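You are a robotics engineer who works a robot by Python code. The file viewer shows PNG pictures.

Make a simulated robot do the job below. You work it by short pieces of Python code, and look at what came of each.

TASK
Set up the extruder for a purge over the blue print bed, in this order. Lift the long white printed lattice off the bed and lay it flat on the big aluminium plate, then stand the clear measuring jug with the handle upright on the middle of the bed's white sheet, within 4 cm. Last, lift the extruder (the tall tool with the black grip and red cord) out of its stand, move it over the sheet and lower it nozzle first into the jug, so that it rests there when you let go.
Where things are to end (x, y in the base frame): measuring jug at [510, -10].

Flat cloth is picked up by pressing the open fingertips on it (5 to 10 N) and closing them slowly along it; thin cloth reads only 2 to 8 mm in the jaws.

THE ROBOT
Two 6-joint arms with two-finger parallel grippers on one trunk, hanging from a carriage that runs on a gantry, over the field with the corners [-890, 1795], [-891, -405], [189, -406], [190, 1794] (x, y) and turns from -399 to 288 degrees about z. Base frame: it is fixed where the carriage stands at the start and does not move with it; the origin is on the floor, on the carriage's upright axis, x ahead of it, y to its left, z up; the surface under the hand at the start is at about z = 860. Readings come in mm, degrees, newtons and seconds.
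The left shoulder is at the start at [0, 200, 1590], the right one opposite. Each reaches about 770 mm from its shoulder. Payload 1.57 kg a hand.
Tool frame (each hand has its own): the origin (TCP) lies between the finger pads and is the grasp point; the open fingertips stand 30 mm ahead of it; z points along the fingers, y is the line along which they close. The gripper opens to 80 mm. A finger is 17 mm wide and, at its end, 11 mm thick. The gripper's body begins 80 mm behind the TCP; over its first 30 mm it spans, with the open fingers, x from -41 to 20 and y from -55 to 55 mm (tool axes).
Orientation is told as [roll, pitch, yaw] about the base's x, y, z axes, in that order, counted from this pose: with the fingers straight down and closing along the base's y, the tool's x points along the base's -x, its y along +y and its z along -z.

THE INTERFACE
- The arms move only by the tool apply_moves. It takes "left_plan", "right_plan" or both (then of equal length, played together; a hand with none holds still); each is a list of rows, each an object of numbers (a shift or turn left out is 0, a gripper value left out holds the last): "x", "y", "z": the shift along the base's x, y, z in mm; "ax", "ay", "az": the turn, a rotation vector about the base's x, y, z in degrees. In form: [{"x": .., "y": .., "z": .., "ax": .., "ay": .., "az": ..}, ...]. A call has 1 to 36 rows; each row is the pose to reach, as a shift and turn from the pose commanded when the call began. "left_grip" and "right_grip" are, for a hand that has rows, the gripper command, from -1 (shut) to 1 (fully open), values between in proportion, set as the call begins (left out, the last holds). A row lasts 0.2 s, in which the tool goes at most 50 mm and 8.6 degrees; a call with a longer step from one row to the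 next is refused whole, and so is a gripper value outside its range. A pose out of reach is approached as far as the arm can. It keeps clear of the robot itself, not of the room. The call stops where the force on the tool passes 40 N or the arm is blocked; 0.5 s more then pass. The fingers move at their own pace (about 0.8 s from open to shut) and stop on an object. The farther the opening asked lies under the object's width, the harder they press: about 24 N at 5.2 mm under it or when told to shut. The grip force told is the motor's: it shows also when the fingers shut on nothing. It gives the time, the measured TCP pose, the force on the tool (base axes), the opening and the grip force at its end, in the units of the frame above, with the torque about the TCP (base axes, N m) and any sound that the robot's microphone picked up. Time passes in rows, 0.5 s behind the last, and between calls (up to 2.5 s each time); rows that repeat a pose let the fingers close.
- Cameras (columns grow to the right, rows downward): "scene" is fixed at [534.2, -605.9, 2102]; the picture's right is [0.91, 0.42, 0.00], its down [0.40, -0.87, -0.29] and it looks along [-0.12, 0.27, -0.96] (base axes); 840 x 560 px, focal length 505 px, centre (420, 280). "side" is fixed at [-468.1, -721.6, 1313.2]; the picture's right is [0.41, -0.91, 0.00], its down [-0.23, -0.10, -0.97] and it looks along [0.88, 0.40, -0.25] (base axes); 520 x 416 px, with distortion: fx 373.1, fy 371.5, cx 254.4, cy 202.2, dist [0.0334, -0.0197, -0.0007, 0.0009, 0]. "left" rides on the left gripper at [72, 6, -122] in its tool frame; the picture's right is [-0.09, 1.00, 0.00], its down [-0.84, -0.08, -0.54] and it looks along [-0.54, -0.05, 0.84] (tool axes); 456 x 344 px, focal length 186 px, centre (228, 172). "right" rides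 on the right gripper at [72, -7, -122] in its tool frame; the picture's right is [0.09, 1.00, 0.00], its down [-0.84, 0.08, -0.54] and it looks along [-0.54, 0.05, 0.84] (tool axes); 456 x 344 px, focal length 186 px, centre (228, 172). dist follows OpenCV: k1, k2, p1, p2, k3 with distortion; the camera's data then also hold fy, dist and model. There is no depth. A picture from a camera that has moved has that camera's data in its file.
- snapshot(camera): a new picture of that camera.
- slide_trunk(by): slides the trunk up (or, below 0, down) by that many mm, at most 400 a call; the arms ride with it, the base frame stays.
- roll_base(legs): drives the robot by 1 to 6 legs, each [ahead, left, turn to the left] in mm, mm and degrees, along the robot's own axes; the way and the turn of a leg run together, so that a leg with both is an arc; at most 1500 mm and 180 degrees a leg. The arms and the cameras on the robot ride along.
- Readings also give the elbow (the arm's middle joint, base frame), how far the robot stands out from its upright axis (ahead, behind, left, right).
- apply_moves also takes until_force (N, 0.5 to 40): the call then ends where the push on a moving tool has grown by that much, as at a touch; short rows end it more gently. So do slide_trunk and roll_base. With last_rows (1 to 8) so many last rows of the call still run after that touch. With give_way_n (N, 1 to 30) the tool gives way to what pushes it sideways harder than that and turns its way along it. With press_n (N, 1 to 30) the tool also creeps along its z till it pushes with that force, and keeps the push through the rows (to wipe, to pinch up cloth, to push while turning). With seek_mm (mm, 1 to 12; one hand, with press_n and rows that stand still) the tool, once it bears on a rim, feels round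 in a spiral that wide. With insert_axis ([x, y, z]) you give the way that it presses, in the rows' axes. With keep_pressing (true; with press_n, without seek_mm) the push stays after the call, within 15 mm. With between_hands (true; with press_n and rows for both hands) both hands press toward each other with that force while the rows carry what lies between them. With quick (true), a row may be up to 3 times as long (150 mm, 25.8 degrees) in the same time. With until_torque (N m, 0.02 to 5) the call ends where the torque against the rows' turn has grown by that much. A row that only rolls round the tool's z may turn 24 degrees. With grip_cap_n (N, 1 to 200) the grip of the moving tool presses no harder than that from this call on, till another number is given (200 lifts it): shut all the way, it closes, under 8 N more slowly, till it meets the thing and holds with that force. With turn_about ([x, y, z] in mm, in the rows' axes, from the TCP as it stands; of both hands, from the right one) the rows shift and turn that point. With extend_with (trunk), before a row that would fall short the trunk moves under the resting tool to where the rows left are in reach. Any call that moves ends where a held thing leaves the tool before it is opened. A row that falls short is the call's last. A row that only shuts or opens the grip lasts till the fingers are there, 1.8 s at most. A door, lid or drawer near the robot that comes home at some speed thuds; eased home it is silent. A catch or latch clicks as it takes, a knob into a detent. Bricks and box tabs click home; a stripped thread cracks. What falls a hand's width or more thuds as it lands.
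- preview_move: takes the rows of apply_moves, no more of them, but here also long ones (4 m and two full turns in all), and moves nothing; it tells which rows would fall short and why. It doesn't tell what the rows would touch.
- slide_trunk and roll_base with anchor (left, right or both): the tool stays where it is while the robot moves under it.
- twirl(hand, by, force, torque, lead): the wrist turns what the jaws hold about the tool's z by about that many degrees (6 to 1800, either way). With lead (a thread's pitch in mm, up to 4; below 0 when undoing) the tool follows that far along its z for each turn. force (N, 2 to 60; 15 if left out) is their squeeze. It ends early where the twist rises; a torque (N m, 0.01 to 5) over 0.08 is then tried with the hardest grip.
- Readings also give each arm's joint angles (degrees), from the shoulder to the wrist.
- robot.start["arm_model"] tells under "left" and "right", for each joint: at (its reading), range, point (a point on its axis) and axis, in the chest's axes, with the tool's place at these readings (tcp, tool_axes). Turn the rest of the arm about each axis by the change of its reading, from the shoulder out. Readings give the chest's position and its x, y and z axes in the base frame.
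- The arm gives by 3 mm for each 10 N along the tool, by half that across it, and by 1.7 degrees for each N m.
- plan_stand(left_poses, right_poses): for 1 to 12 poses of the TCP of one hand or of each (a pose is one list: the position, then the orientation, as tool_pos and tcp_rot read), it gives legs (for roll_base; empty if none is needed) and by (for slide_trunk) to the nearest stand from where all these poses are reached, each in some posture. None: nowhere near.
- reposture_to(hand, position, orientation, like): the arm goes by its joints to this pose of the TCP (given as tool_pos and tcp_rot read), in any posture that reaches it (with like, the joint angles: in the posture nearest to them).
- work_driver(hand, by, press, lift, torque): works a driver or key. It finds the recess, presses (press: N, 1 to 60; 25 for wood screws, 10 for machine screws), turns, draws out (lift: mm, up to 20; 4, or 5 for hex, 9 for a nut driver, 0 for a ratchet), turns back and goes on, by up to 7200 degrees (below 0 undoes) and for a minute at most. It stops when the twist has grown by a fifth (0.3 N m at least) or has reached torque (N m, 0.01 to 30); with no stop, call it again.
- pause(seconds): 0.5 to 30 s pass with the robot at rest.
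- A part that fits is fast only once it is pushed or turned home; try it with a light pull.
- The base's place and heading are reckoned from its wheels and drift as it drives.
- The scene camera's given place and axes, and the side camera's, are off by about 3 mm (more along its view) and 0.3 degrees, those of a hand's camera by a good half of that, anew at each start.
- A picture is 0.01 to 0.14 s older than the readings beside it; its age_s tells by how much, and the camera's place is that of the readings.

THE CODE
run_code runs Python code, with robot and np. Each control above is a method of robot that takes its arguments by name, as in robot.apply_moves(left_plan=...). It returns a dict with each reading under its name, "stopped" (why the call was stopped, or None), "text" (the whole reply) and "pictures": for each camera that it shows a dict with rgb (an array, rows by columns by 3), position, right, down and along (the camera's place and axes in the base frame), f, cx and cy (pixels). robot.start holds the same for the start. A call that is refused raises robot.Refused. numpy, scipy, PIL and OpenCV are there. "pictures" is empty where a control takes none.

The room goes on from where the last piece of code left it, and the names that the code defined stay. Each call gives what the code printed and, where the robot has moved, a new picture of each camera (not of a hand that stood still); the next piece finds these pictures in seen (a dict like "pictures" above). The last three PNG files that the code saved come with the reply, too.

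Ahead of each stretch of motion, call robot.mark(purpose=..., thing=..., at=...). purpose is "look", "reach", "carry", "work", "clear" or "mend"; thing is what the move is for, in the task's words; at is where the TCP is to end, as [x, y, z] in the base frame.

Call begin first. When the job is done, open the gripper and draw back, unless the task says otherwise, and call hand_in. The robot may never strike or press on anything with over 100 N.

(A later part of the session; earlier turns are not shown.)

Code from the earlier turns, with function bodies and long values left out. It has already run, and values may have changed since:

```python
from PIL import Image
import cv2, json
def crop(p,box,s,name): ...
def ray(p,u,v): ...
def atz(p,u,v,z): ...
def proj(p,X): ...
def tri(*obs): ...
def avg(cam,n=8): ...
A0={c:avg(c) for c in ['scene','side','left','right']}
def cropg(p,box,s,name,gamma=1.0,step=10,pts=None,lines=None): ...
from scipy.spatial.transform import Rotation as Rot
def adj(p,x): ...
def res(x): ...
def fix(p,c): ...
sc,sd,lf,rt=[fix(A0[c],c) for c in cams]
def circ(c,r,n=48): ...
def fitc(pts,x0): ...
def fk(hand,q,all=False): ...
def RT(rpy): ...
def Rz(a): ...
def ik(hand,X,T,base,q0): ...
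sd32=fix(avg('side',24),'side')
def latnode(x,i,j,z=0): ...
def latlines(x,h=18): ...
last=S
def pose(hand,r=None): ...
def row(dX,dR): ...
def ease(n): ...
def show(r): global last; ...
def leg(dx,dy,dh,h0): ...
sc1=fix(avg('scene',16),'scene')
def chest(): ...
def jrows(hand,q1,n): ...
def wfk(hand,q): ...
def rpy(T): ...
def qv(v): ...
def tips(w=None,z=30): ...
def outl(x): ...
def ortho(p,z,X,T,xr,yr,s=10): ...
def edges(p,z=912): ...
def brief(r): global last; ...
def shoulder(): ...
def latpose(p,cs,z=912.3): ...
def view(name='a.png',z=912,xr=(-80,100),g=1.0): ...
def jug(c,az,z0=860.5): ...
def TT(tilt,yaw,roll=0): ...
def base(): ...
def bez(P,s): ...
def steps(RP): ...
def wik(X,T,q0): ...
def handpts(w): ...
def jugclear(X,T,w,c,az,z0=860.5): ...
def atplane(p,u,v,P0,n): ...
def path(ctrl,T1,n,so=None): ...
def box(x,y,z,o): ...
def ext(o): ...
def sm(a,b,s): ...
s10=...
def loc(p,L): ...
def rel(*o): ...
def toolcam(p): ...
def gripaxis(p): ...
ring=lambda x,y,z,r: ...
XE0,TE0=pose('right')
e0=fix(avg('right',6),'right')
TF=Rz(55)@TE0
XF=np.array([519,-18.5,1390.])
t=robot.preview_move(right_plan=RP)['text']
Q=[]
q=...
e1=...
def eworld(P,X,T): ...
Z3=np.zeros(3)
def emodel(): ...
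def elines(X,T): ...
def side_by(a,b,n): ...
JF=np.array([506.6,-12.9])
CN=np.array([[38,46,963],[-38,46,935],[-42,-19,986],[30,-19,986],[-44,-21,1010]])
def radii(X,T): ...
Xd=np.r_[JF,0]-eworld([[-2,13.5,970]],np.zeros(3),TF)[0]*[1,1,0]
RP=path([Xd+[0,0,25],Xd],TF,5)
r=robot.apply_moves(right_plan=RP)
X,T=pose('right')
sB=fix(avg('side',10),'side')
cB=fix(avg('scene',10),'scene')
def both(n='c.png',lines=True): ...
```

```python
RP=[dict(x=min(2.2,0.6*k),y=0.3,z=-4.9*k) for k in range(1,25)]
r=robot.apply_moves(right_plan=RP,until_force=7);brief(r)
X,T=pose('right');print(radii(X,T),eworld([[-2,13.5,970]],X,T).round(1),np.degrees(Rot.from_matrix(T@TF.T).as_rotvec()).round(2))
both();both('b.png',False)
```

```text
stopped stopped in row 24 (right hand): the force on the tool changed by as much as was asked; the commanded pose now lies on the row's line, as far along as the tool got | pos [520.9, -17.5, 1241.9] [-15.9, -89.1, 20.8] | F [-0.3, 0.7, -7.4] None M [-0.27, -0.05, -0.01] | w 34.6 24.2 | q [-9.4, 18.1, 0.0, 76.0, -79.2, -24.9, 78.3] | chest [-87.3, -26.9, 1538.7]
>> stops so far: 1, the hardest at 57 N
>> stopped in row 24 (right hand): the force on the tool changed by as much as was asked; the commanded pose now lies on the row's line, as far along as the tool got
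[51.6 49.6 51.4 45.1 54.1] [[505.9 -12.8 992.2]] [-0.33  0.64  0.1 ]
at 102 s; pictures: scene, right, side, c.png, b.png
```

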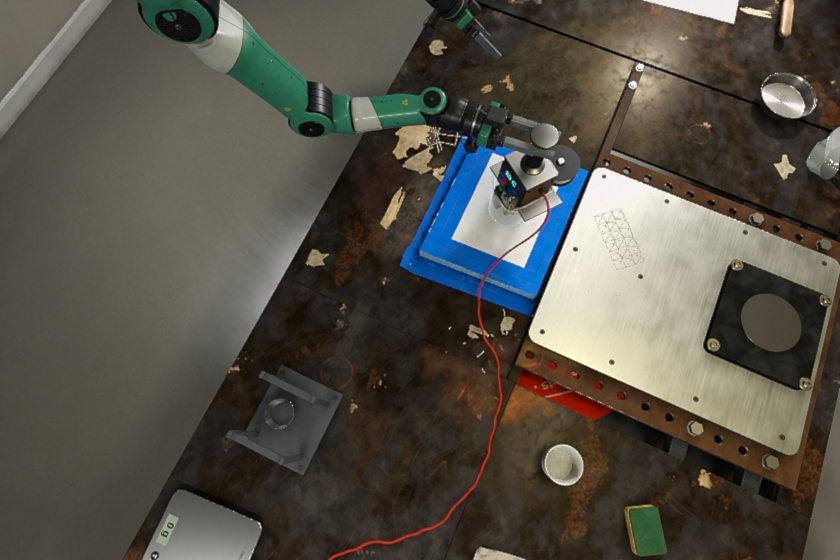

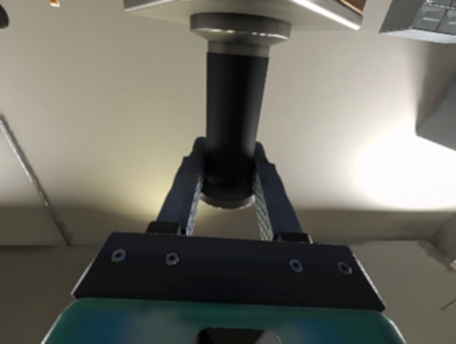

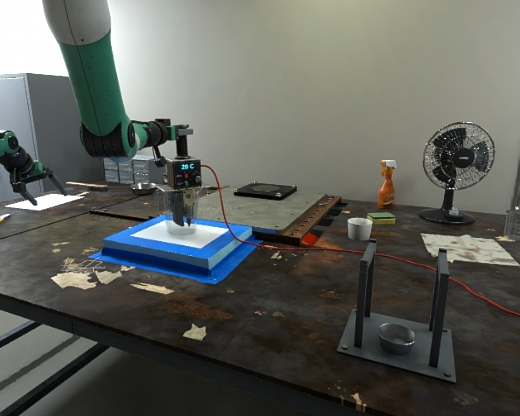

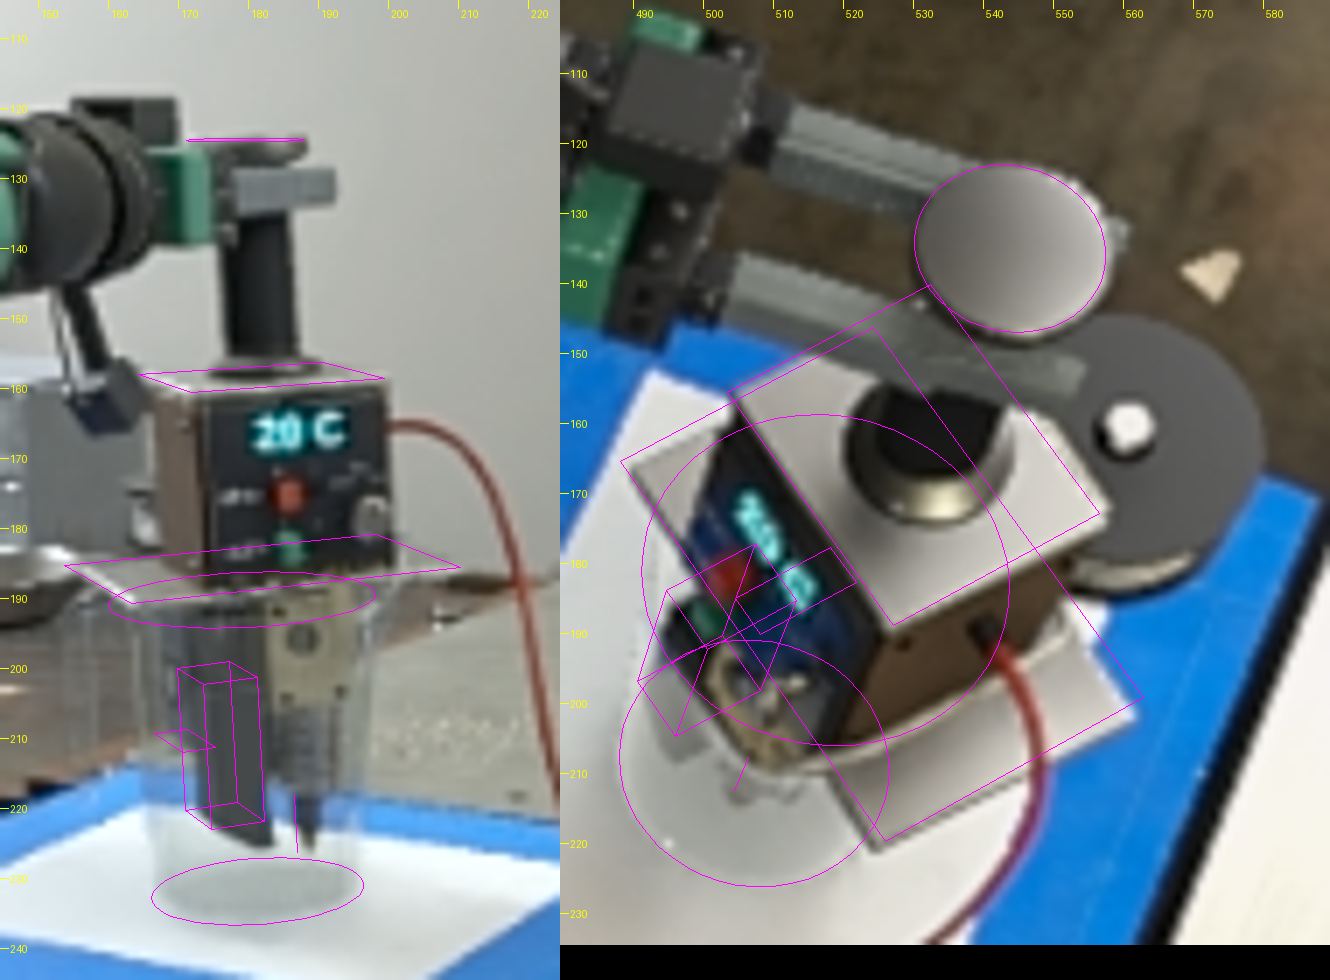

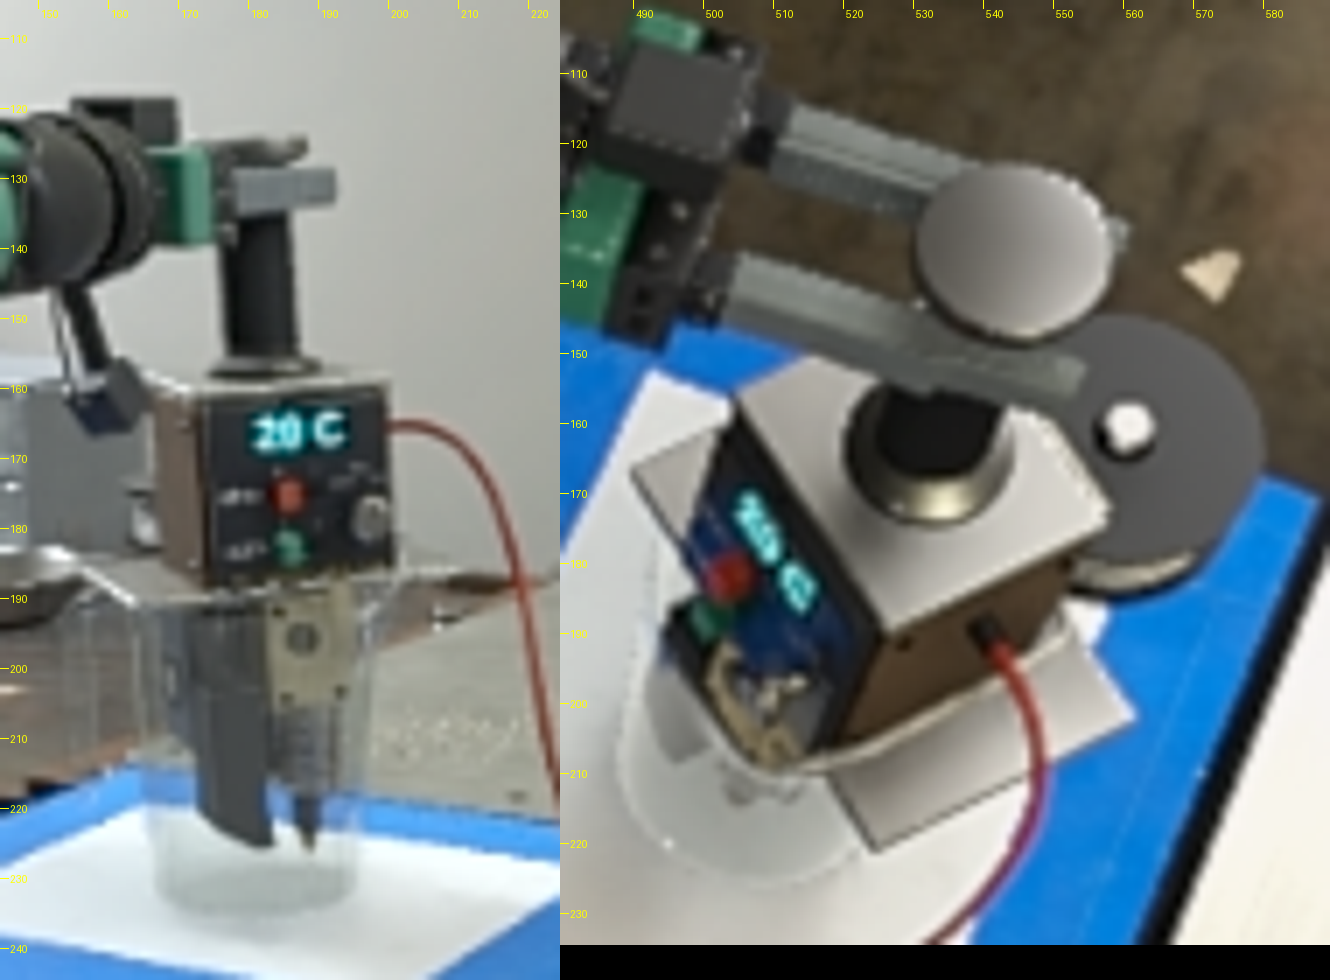

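```python
sN=fix(avg('side',24),'side');cN=fix(avg('scene',16),'scene')
cropg(sB,(148,178,214,240),10,'t1.png',.7);cropg(sN,(148,178,214,240),10,'t2.png',.7);side_by('t1.png','t2.png','a.png')
cropg(cB,(482,170,548,232),10,'t1.png',1.6);cropg(cN,(482,170,548,232),10,'t2.png',1.6);side_by('t1.png','t2.png','b.png')
print('spout placed',tri((s10,510.5,210),(sB,199.5,189.5)),'start',tri((sc1,281,258),(sd32,214.5,279)))
e2=fix(avg('right',6),'right');print(gripaxis(e2))
cropg(e1,(110,0,380,220),2.5,'t1.png',.7);cropg(e2,(110,0,380,220),2.5,'t2.png',.7);side_by('t1.png','t2.png','c.png')
```

```text
spout placed (array([ 517.3,  -85.3, 1059.6]), [2.0, 2.0]) start (array([  81.4, -390.8, 1003.5]), [1.5, 1.5])
[array([46.4, -0.6, 34.5]), array([37. , -0.6, 34. ]), array([26.8, -0.8, 34.2]), array([15.7,  0.3, 14.3])]
at 102 s; pictures: a.png, b.png, c.png
```

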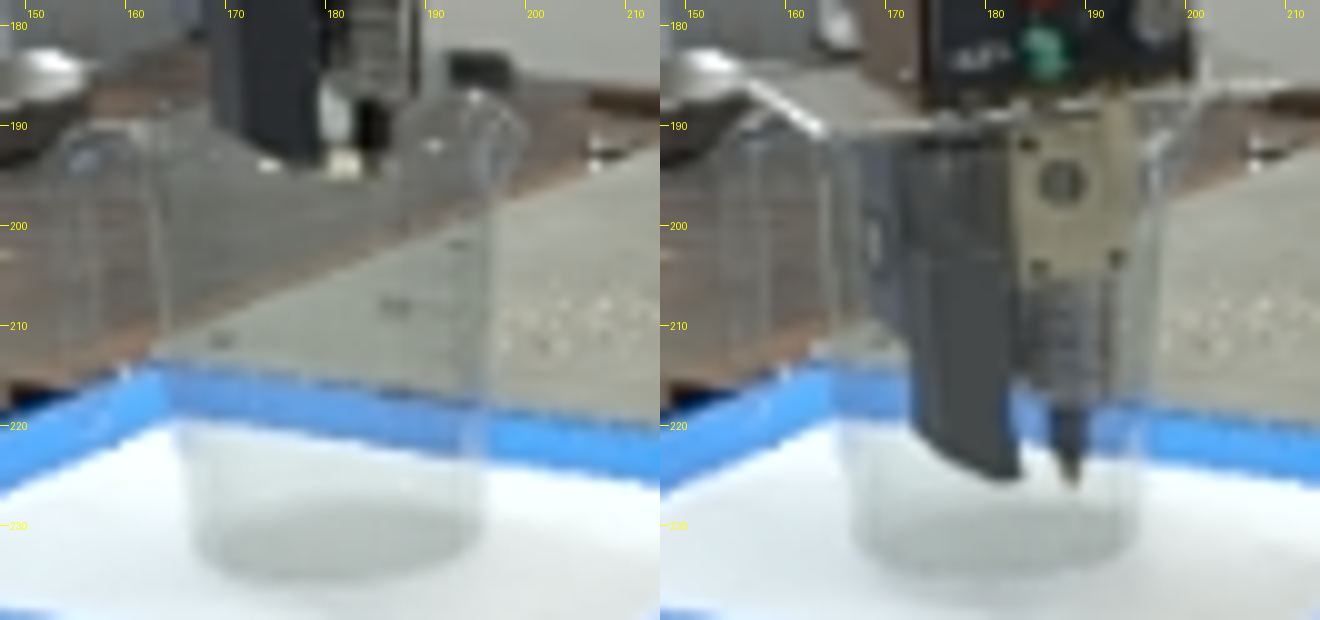

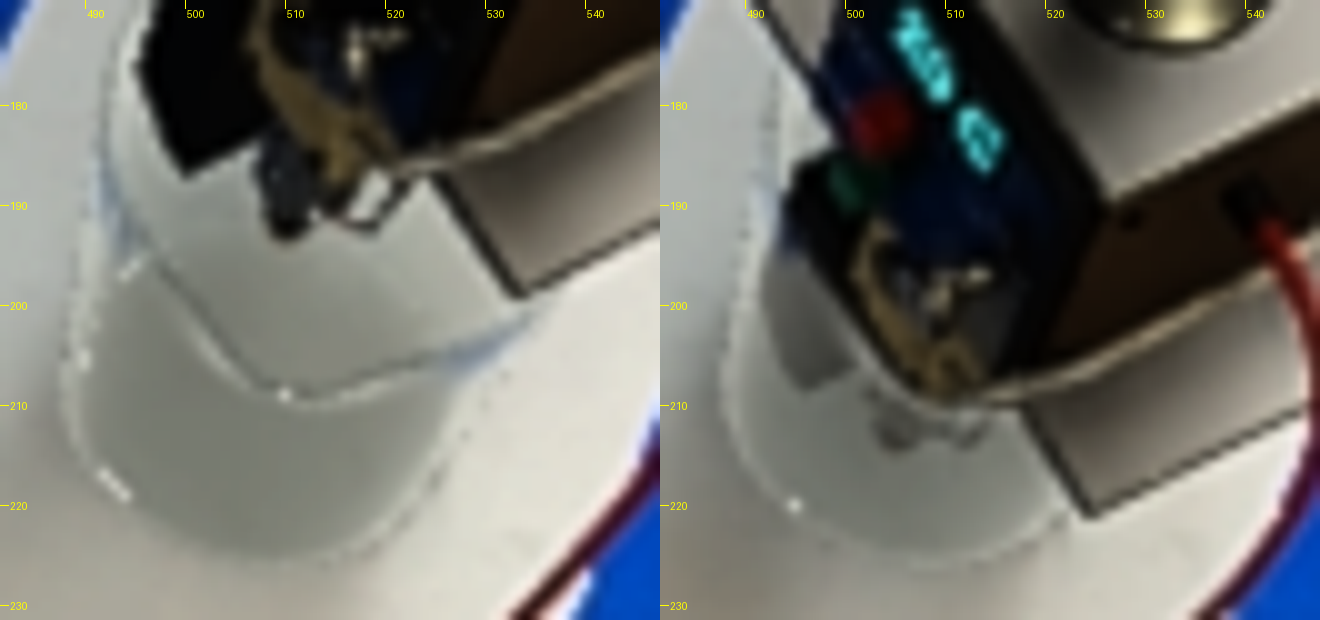

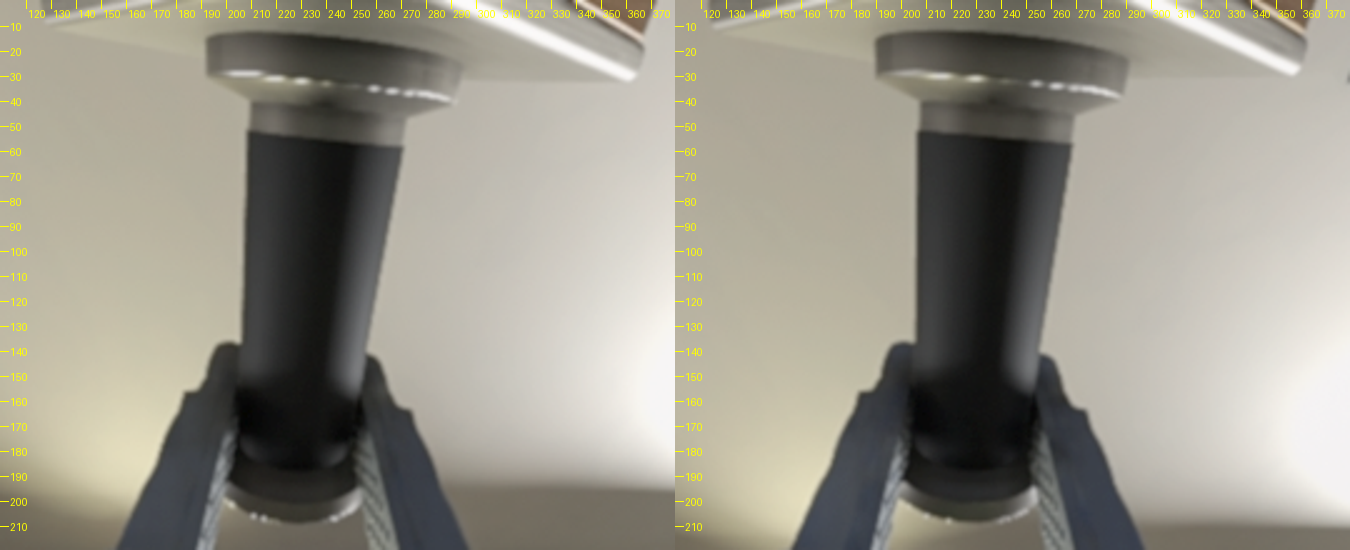

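```python
RP=[dict(y=5*s,x=-1*s,z=-3.2*s,ax=-1.2*s) for s in (.25,.5,.75,1,1,1)]
r=robot.apply_moves(right_plan=RP,until_force=12);brief(r)
X,T=pose('right');print(np.degrees(Rot.from_matrix(T@TF.T).as_rotvec()).round(2))
sN=fix(avg('side',24),'side')
cropg(sB,(148,178,214,240),10,'t1.png',.7);cropg(sN,(148,178,214,240),10,'t2.png',.7);side_by('t1.png','t2.png','a.png')
e2=fix(avg('right',6),'right');print(gripaxis(e2))
```

```text
stopped None | pos [521.2, -12.3, 1241.2] [-68.9, -88.7, 73.5] | F [-0.7, 0.1, -1.8] [-0.84, -0.14, -2.47] M [-0.35, -0.01, -0.06] | w 34.6 24.1 | q [-10.3, 18.8, 0.0, 74.4, -82.4, -26.0, 80.5] | chest [-87.1, -26.9, 1538.9]
>> stops so far: 1, the hardest at 57 N
[-1.26  0.17 -0.2 ]
[array([46.4, -0.6, 34.5]), array([37. , -0.6, 34. ]), array([26.8, -0.5, 34.9]), array([15.7,  0.7, 13.6])]
at 104 s; pictures: scene, right, side, a.png
```

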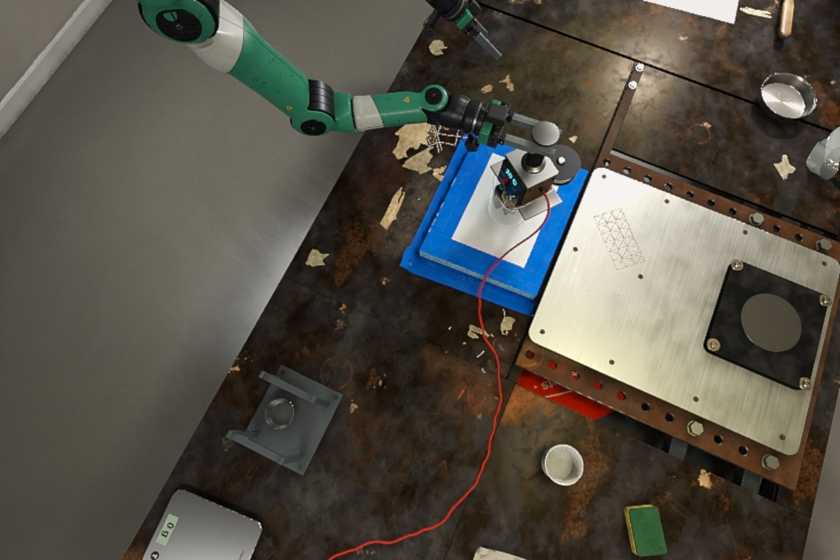

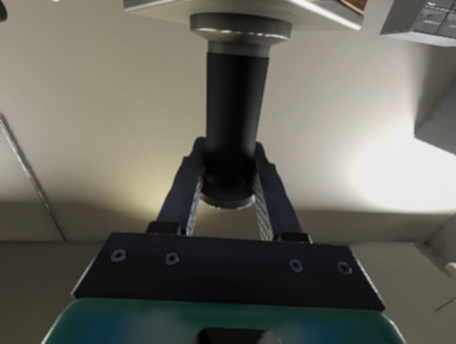

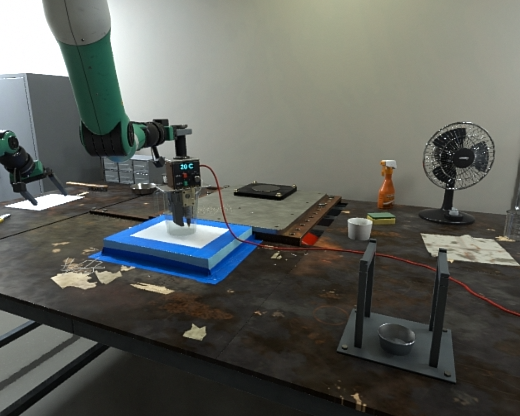

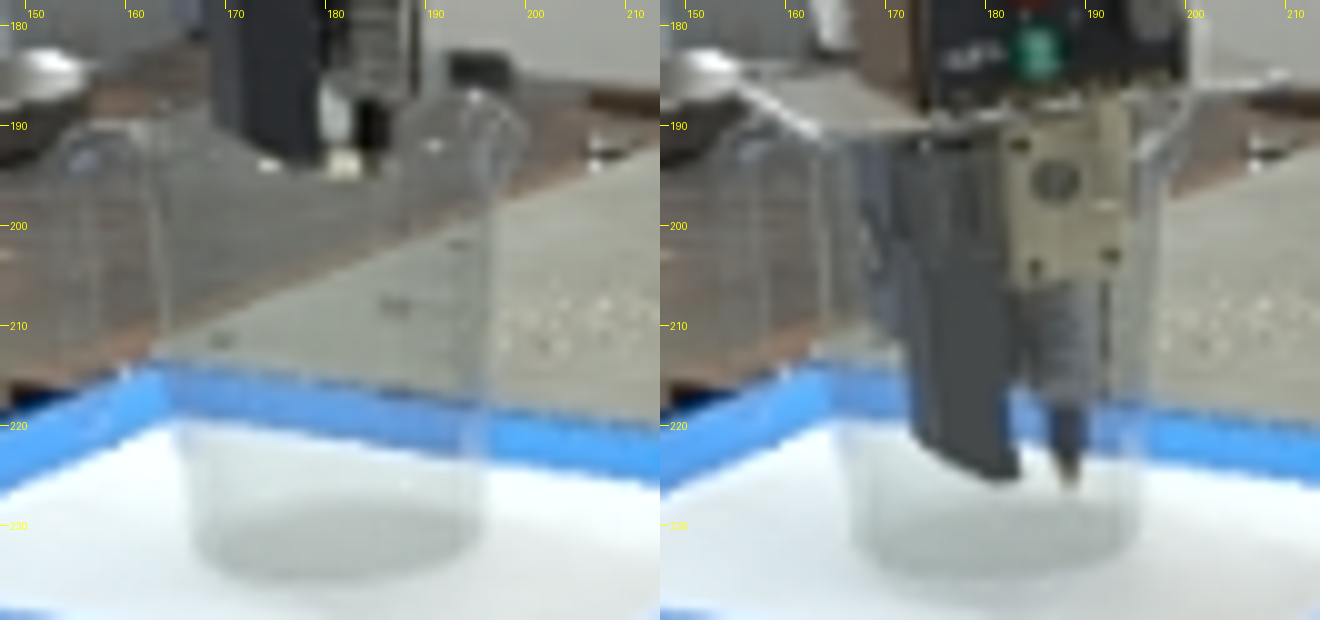

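```python
RP=[dict(y=3.2*s,x=-2.5*s,z=-1.3*s,ax=-1.0*s,ay=-0.4*s) for s in (.35,.7,1,1,1)]
r=robot.apply_moves(right_plan=RP);brief(r)
X,T=pose('right');print(np.degrees(Rot.from_matrix(T@TF.T).as_rotvec()).round(2))
sN=fix(avg('side',24),'side')
cropg(sB,(148,178,214,240),10,'t1.png',.7);cropg(sN,(148,178,214,240),10,'t2.png',.7);side_by('t1.png','t2.png','a.png')
e2=fix(avg('right',6),'right');print(gripaxis(e2))
```

```text
stopped None | pos [518.4, -8.9, 1240.8] [-83.0, -88.1, 87.5] | F [-1.6, 0.7, 3.1] [-1.59, 0.27, 2.93] M [-0.03, 0.04, -0.05] | w 34.6 24.0 | q [-11.1, 18.8, 0.0, 74.0, -83.9, -26.7, 81.4] | chest [-87.6, -27.5, 1539.4]
>> stops so far: 1, the hardest at 57 N
[-1.91 -0.12 -0.3 ]
[array([46.4, -0.6, 34.5]), array([37. , -0.6, 34. ]), array([26.8, -0.5, 34.9]), array([15.7,  0.7, 15. ])]
at 105 s; pictures: scene, right, side, a.png
```

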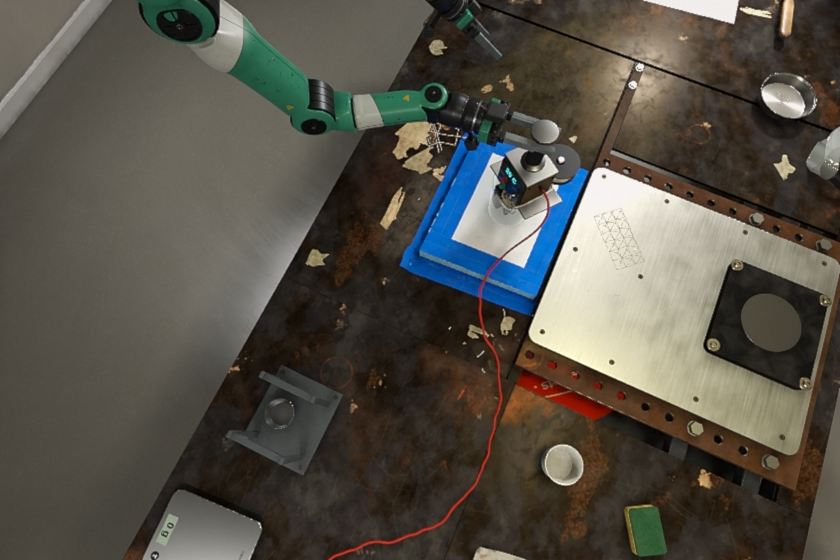

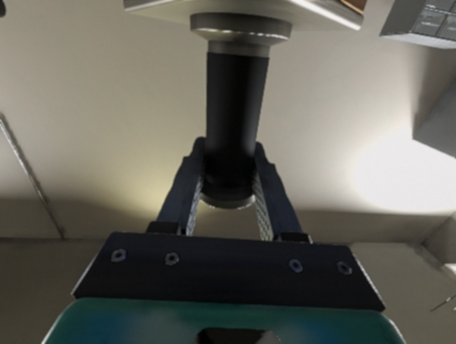

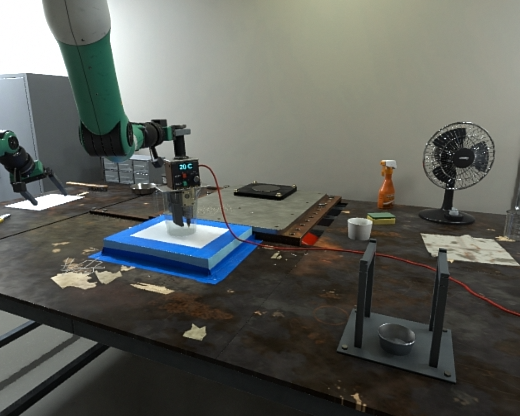

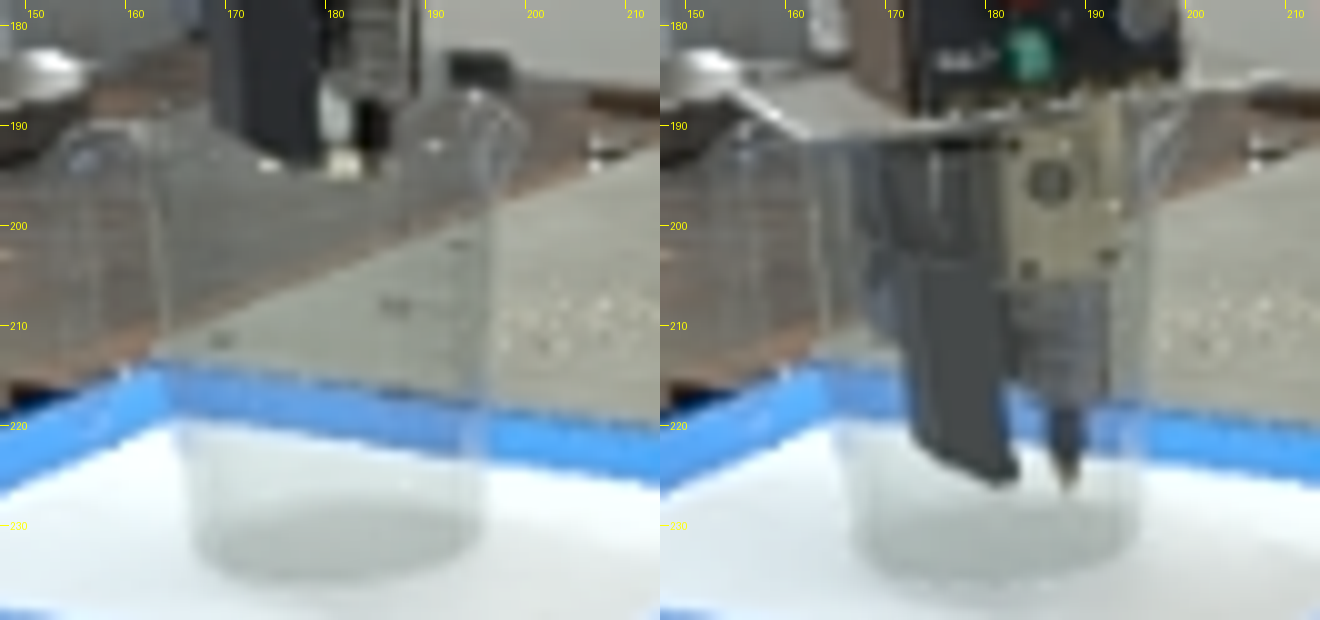

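```python
robot.mark(purpose='clear',thing='extruder',at=[340,-40,1245])
r=robot.apply_moves(right_plan=[{}],right_grip=0.5);brief(r)
e2=fix(avg('right',6),'right');print(gripaxis(e2))
sN=fix(avg('side',16),'side');cropg(sN,(145,110,225,245),7,'a.png',.7)
```

```text
stopped None | pos [516.4, -10.5, 1238.8] [-93.0, -87.9, 97.4] | F [-0.5, -0.4, -0.8] [0.01, -0.02, -1.88] M [0.02, 0.01, 0.0] | w 59.7 0.1 | q [-11.0, 18.2, 0.0, 74.3, -85.4, -26.7, 82.7] | chest [-87.7, -27.5, 1539.4]
>> stops so far: 1, the hardest at 57 N
[array([46.7,  2.2, 35.1]), array([37.3,  2.4, 34.7]), array([27.1,  2.6, 34.2]), array([15.9,  2.8, 35.1])]
at 108 s; pictures: scene, right, side, a.png
```

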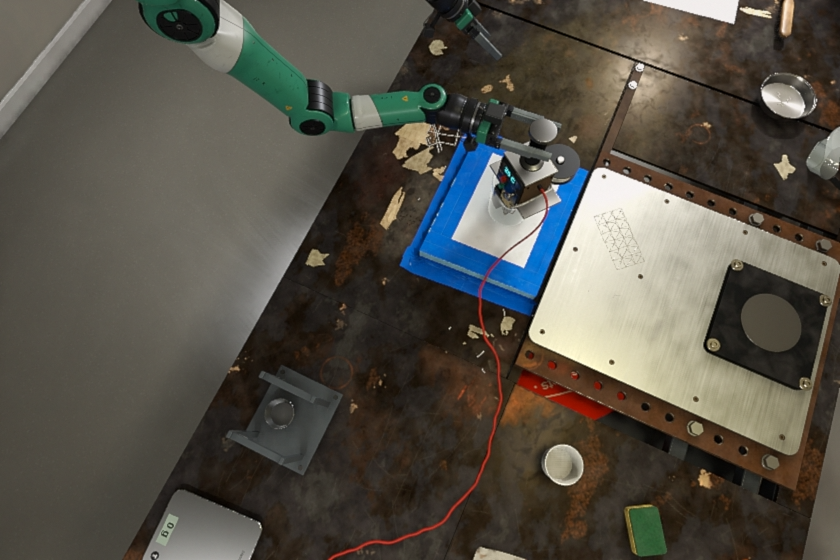

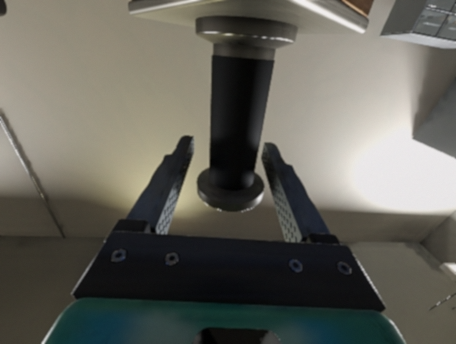

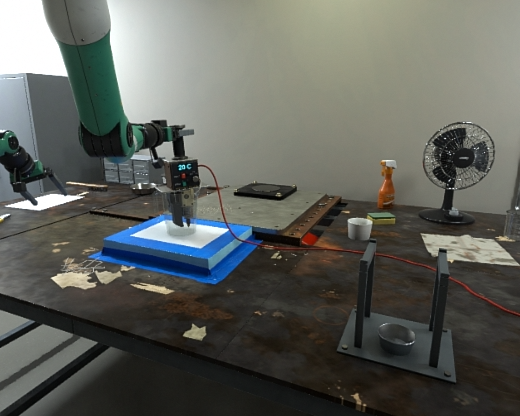

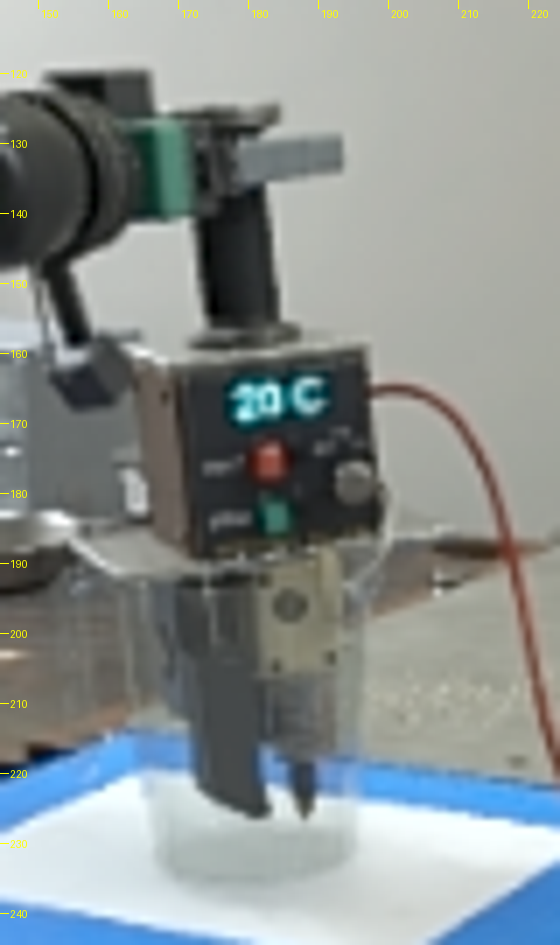

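```python
X,T=pose('right');a=T[:,2]
RP=path([X-80*a,X-130*a,X-170*a+[0,-15,0]],T,10)
t=robot.preview_move(right_plan=RP)['text'];print(t)
if t.startswith('every'):
    robot.mark(purpose='clear',thing='extruder',at=[347,-38,1239])
    r=robot.apply_moves(right_plan=RP,right_grip=1);brief(r)
sN=fix(avg('side',16),'side');cN=fix(avg('scene',16),'scene')
cropg(sN,(135,110,245,250),7,'a.png',.7,lines=[circ([506.6,-12.9,912],49.5)])
cropg(cN,(440,110,680,300),5,'b.png',1.0,lines=[circ([506.6,-12.9,912],49.5)])
d=np.abs(cN['rgb'].astype(float)-A0['scene']['rgb']).mean(2);Image.fromarray(np.clip(d*5,0,255).astype(np.uint8)).save('c.png')
```

```text
every row is in reach
stopped None | pos [350.1, -39.6, 1236.4] [-93.5, -88.0, 98.0] | F [0.8, 0.5, 0.7] None M [-0.02, -0.03, 0.0] | w 79.5 0.2 | q [-27.7, -10.8, 0.0, 109.1, -81.4, -43.8, 76.1] | chest [-87.6, -27.5, 1539.4]
>> stops so far: 1, the hardest at 57 N
at 110 s; pictures: scene, right, side, a.png, b.png, c.png
```

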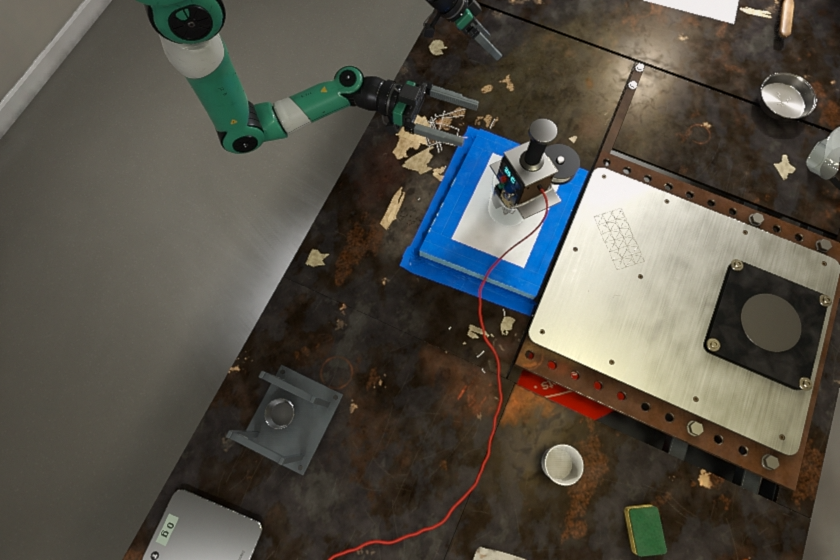

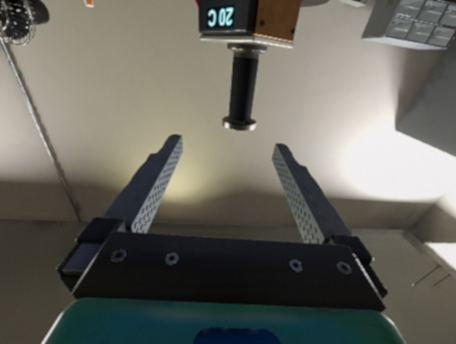

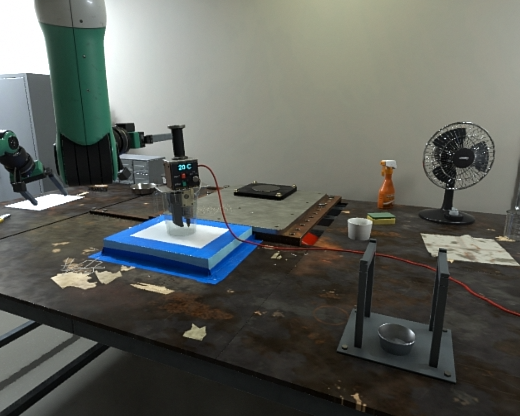

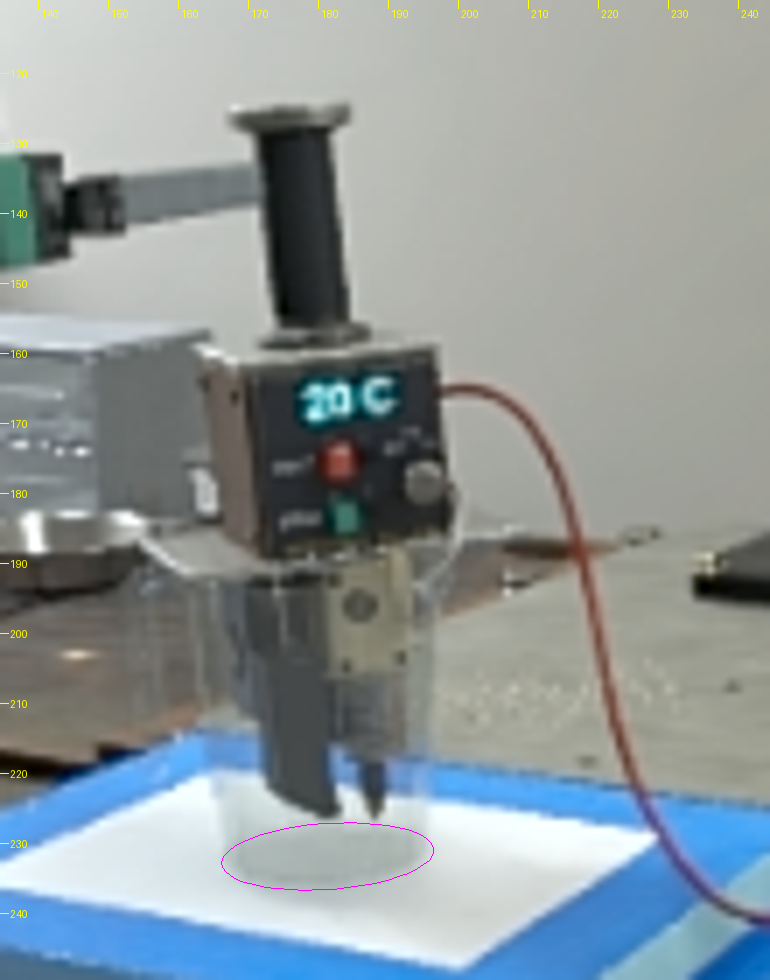

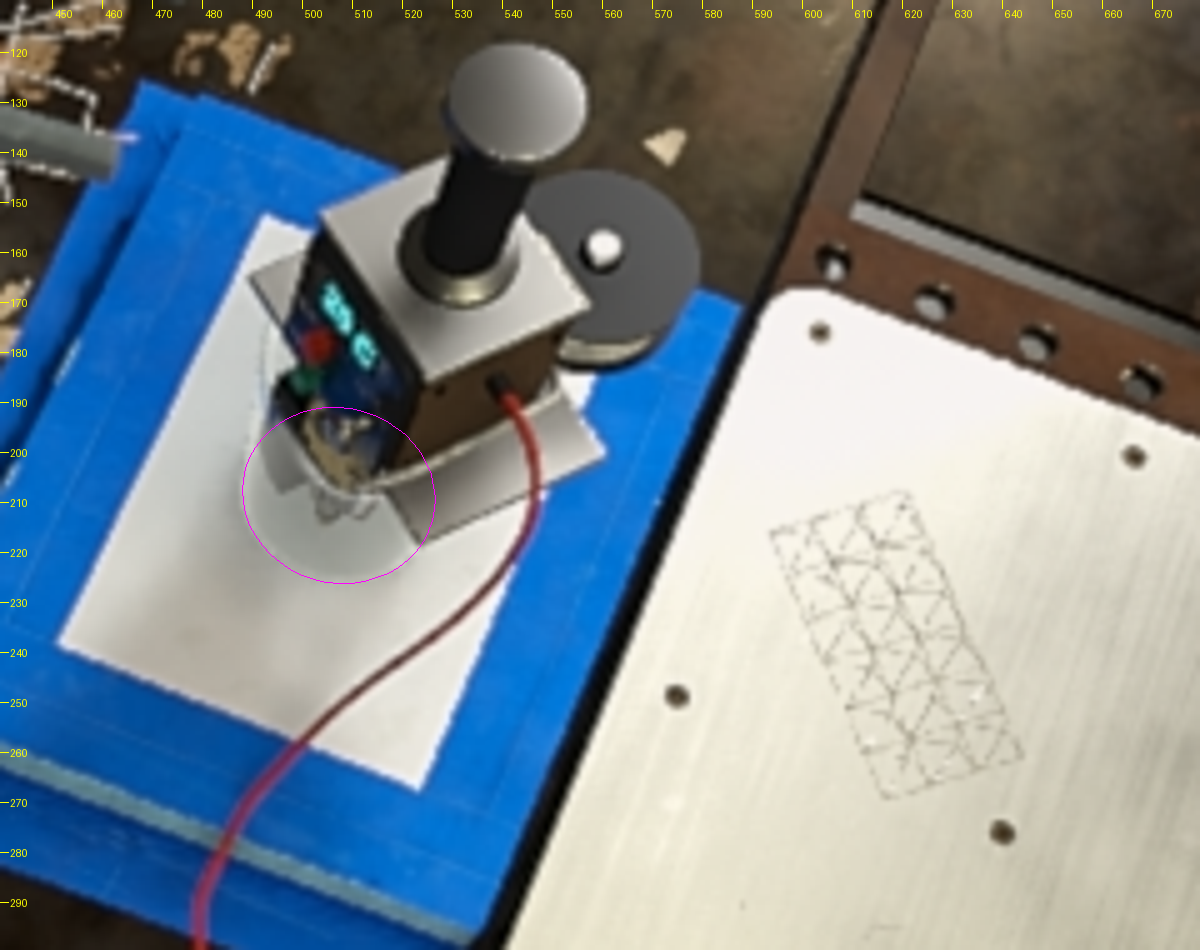

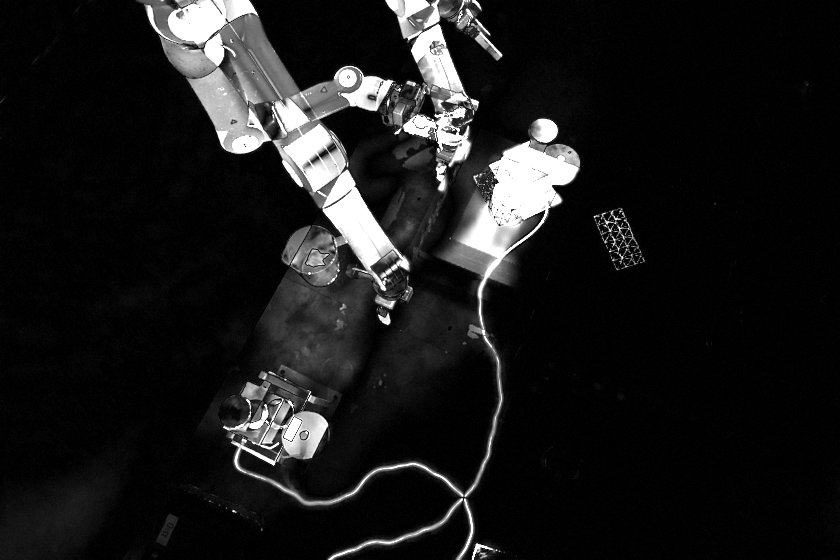

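```python
ra=avg('right',8);r=robot.pause(seconds=2);rb=avg('right',8)
print('extruder drift px',cv2.phaseCorrelate(ra['rgb'][0:135,190:300].astype(float).mean(2),rb['rgb'][0:135,190:300].astype(float).mean(2)),np.abs(ra['rgb'][0:135,190:300].astype(float)-rb['rgb'][0:135,190:300]).mean())
cropg(sd,(405,215,520,285),6,'t1.png',.8);cropg(sN,(405,215,520,285),6,'t2.png',.8);side_by('t1.png','t2.png','a.png')
cropg(sc,(455,525,545,560),7,'t1.png',.8);cropg(cN,(455,525,545,560),7,'t2.png',.8);side_by('t1.png','t2.png','b.png')
print('cap',tri((cN,543,130),(sN,176,125.3)),'nozzle',tri((cN,504.5,213.5),(sN,188,227)))
```

```text
extruder drift px ((0.32310196086888965, 0.8192742343817372), 1.0427551529897636) 4.0057912457912455
cap (array([ 516. ,   -6.8, 1259.9]), [0.5, 0.5]) nozzle (array([506.2, -39.5, 932.2]), [0.5, 0.5])
at 112 s; pictures: scene, side, a.png, b.png
```

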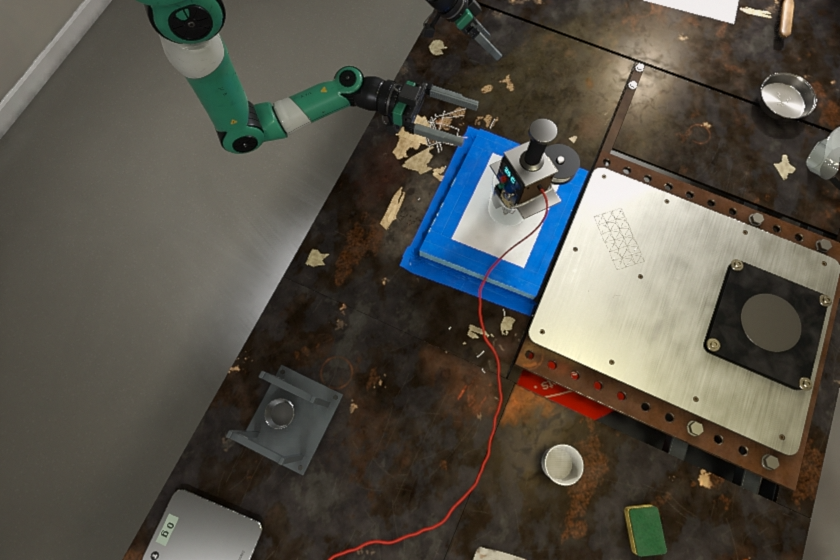

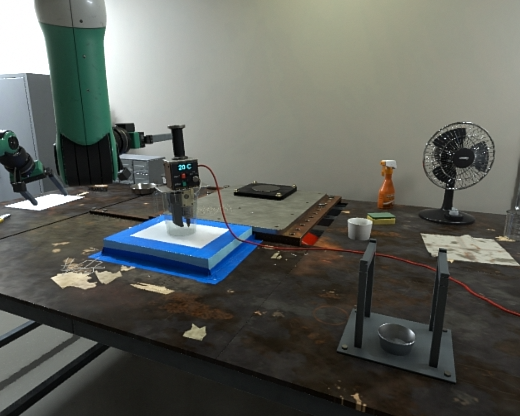

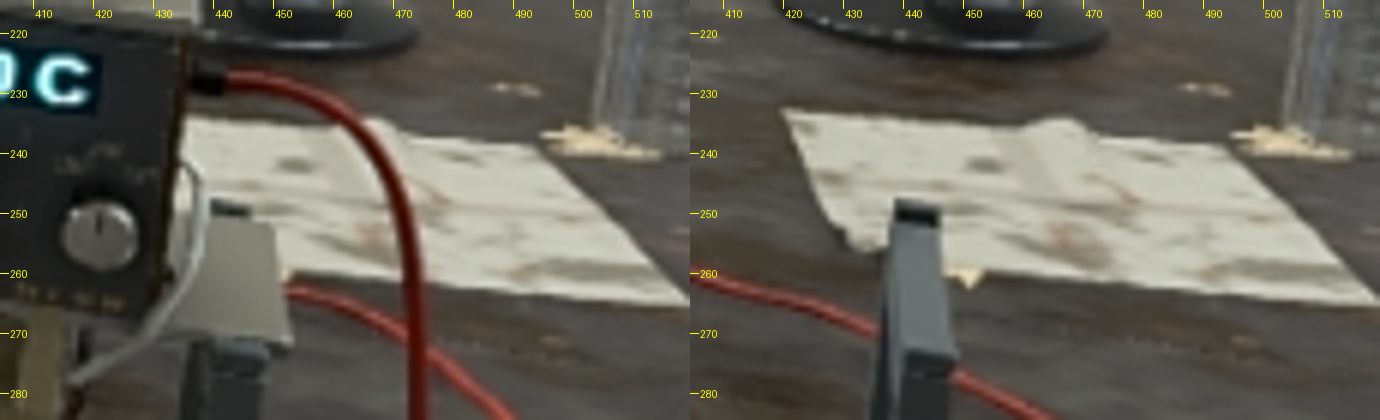

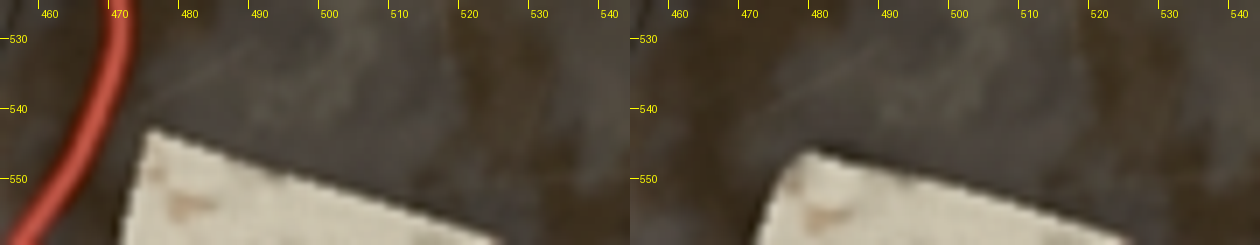

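```python
def shift(a,b,box):
    f=lambda p:p['rgb'][box[1]:box[3],box[0]:box[2]].astype(np.float32).mean(2)
    return cv2.findTransformECC(f(a),f(b),np.eye(2,3,dtype=np.float32),cv2.MOTION_TRANSLATION)[1][:,2].round(3)
s2=avg('side',12);c2=avg('scene',12)
print('side',shift(sN,s2,(168,120,200,185)),'scene',shift(cN,c2,(505,115,565,190)))
print('hand: extruder',shift(ra,rb,(190,0,300,135)),'background',shift(ra,rb,(360,0,456,60)))
```

```text
side [-0.     0.004] scene [-0.001 -0.   ]
hand: extruder [0.15  0.297] background [-0.035  0.219]
at 112 s; pictures: none, as the robot has not moved
```

Request:
hand_in()

```text
Handed in.
```

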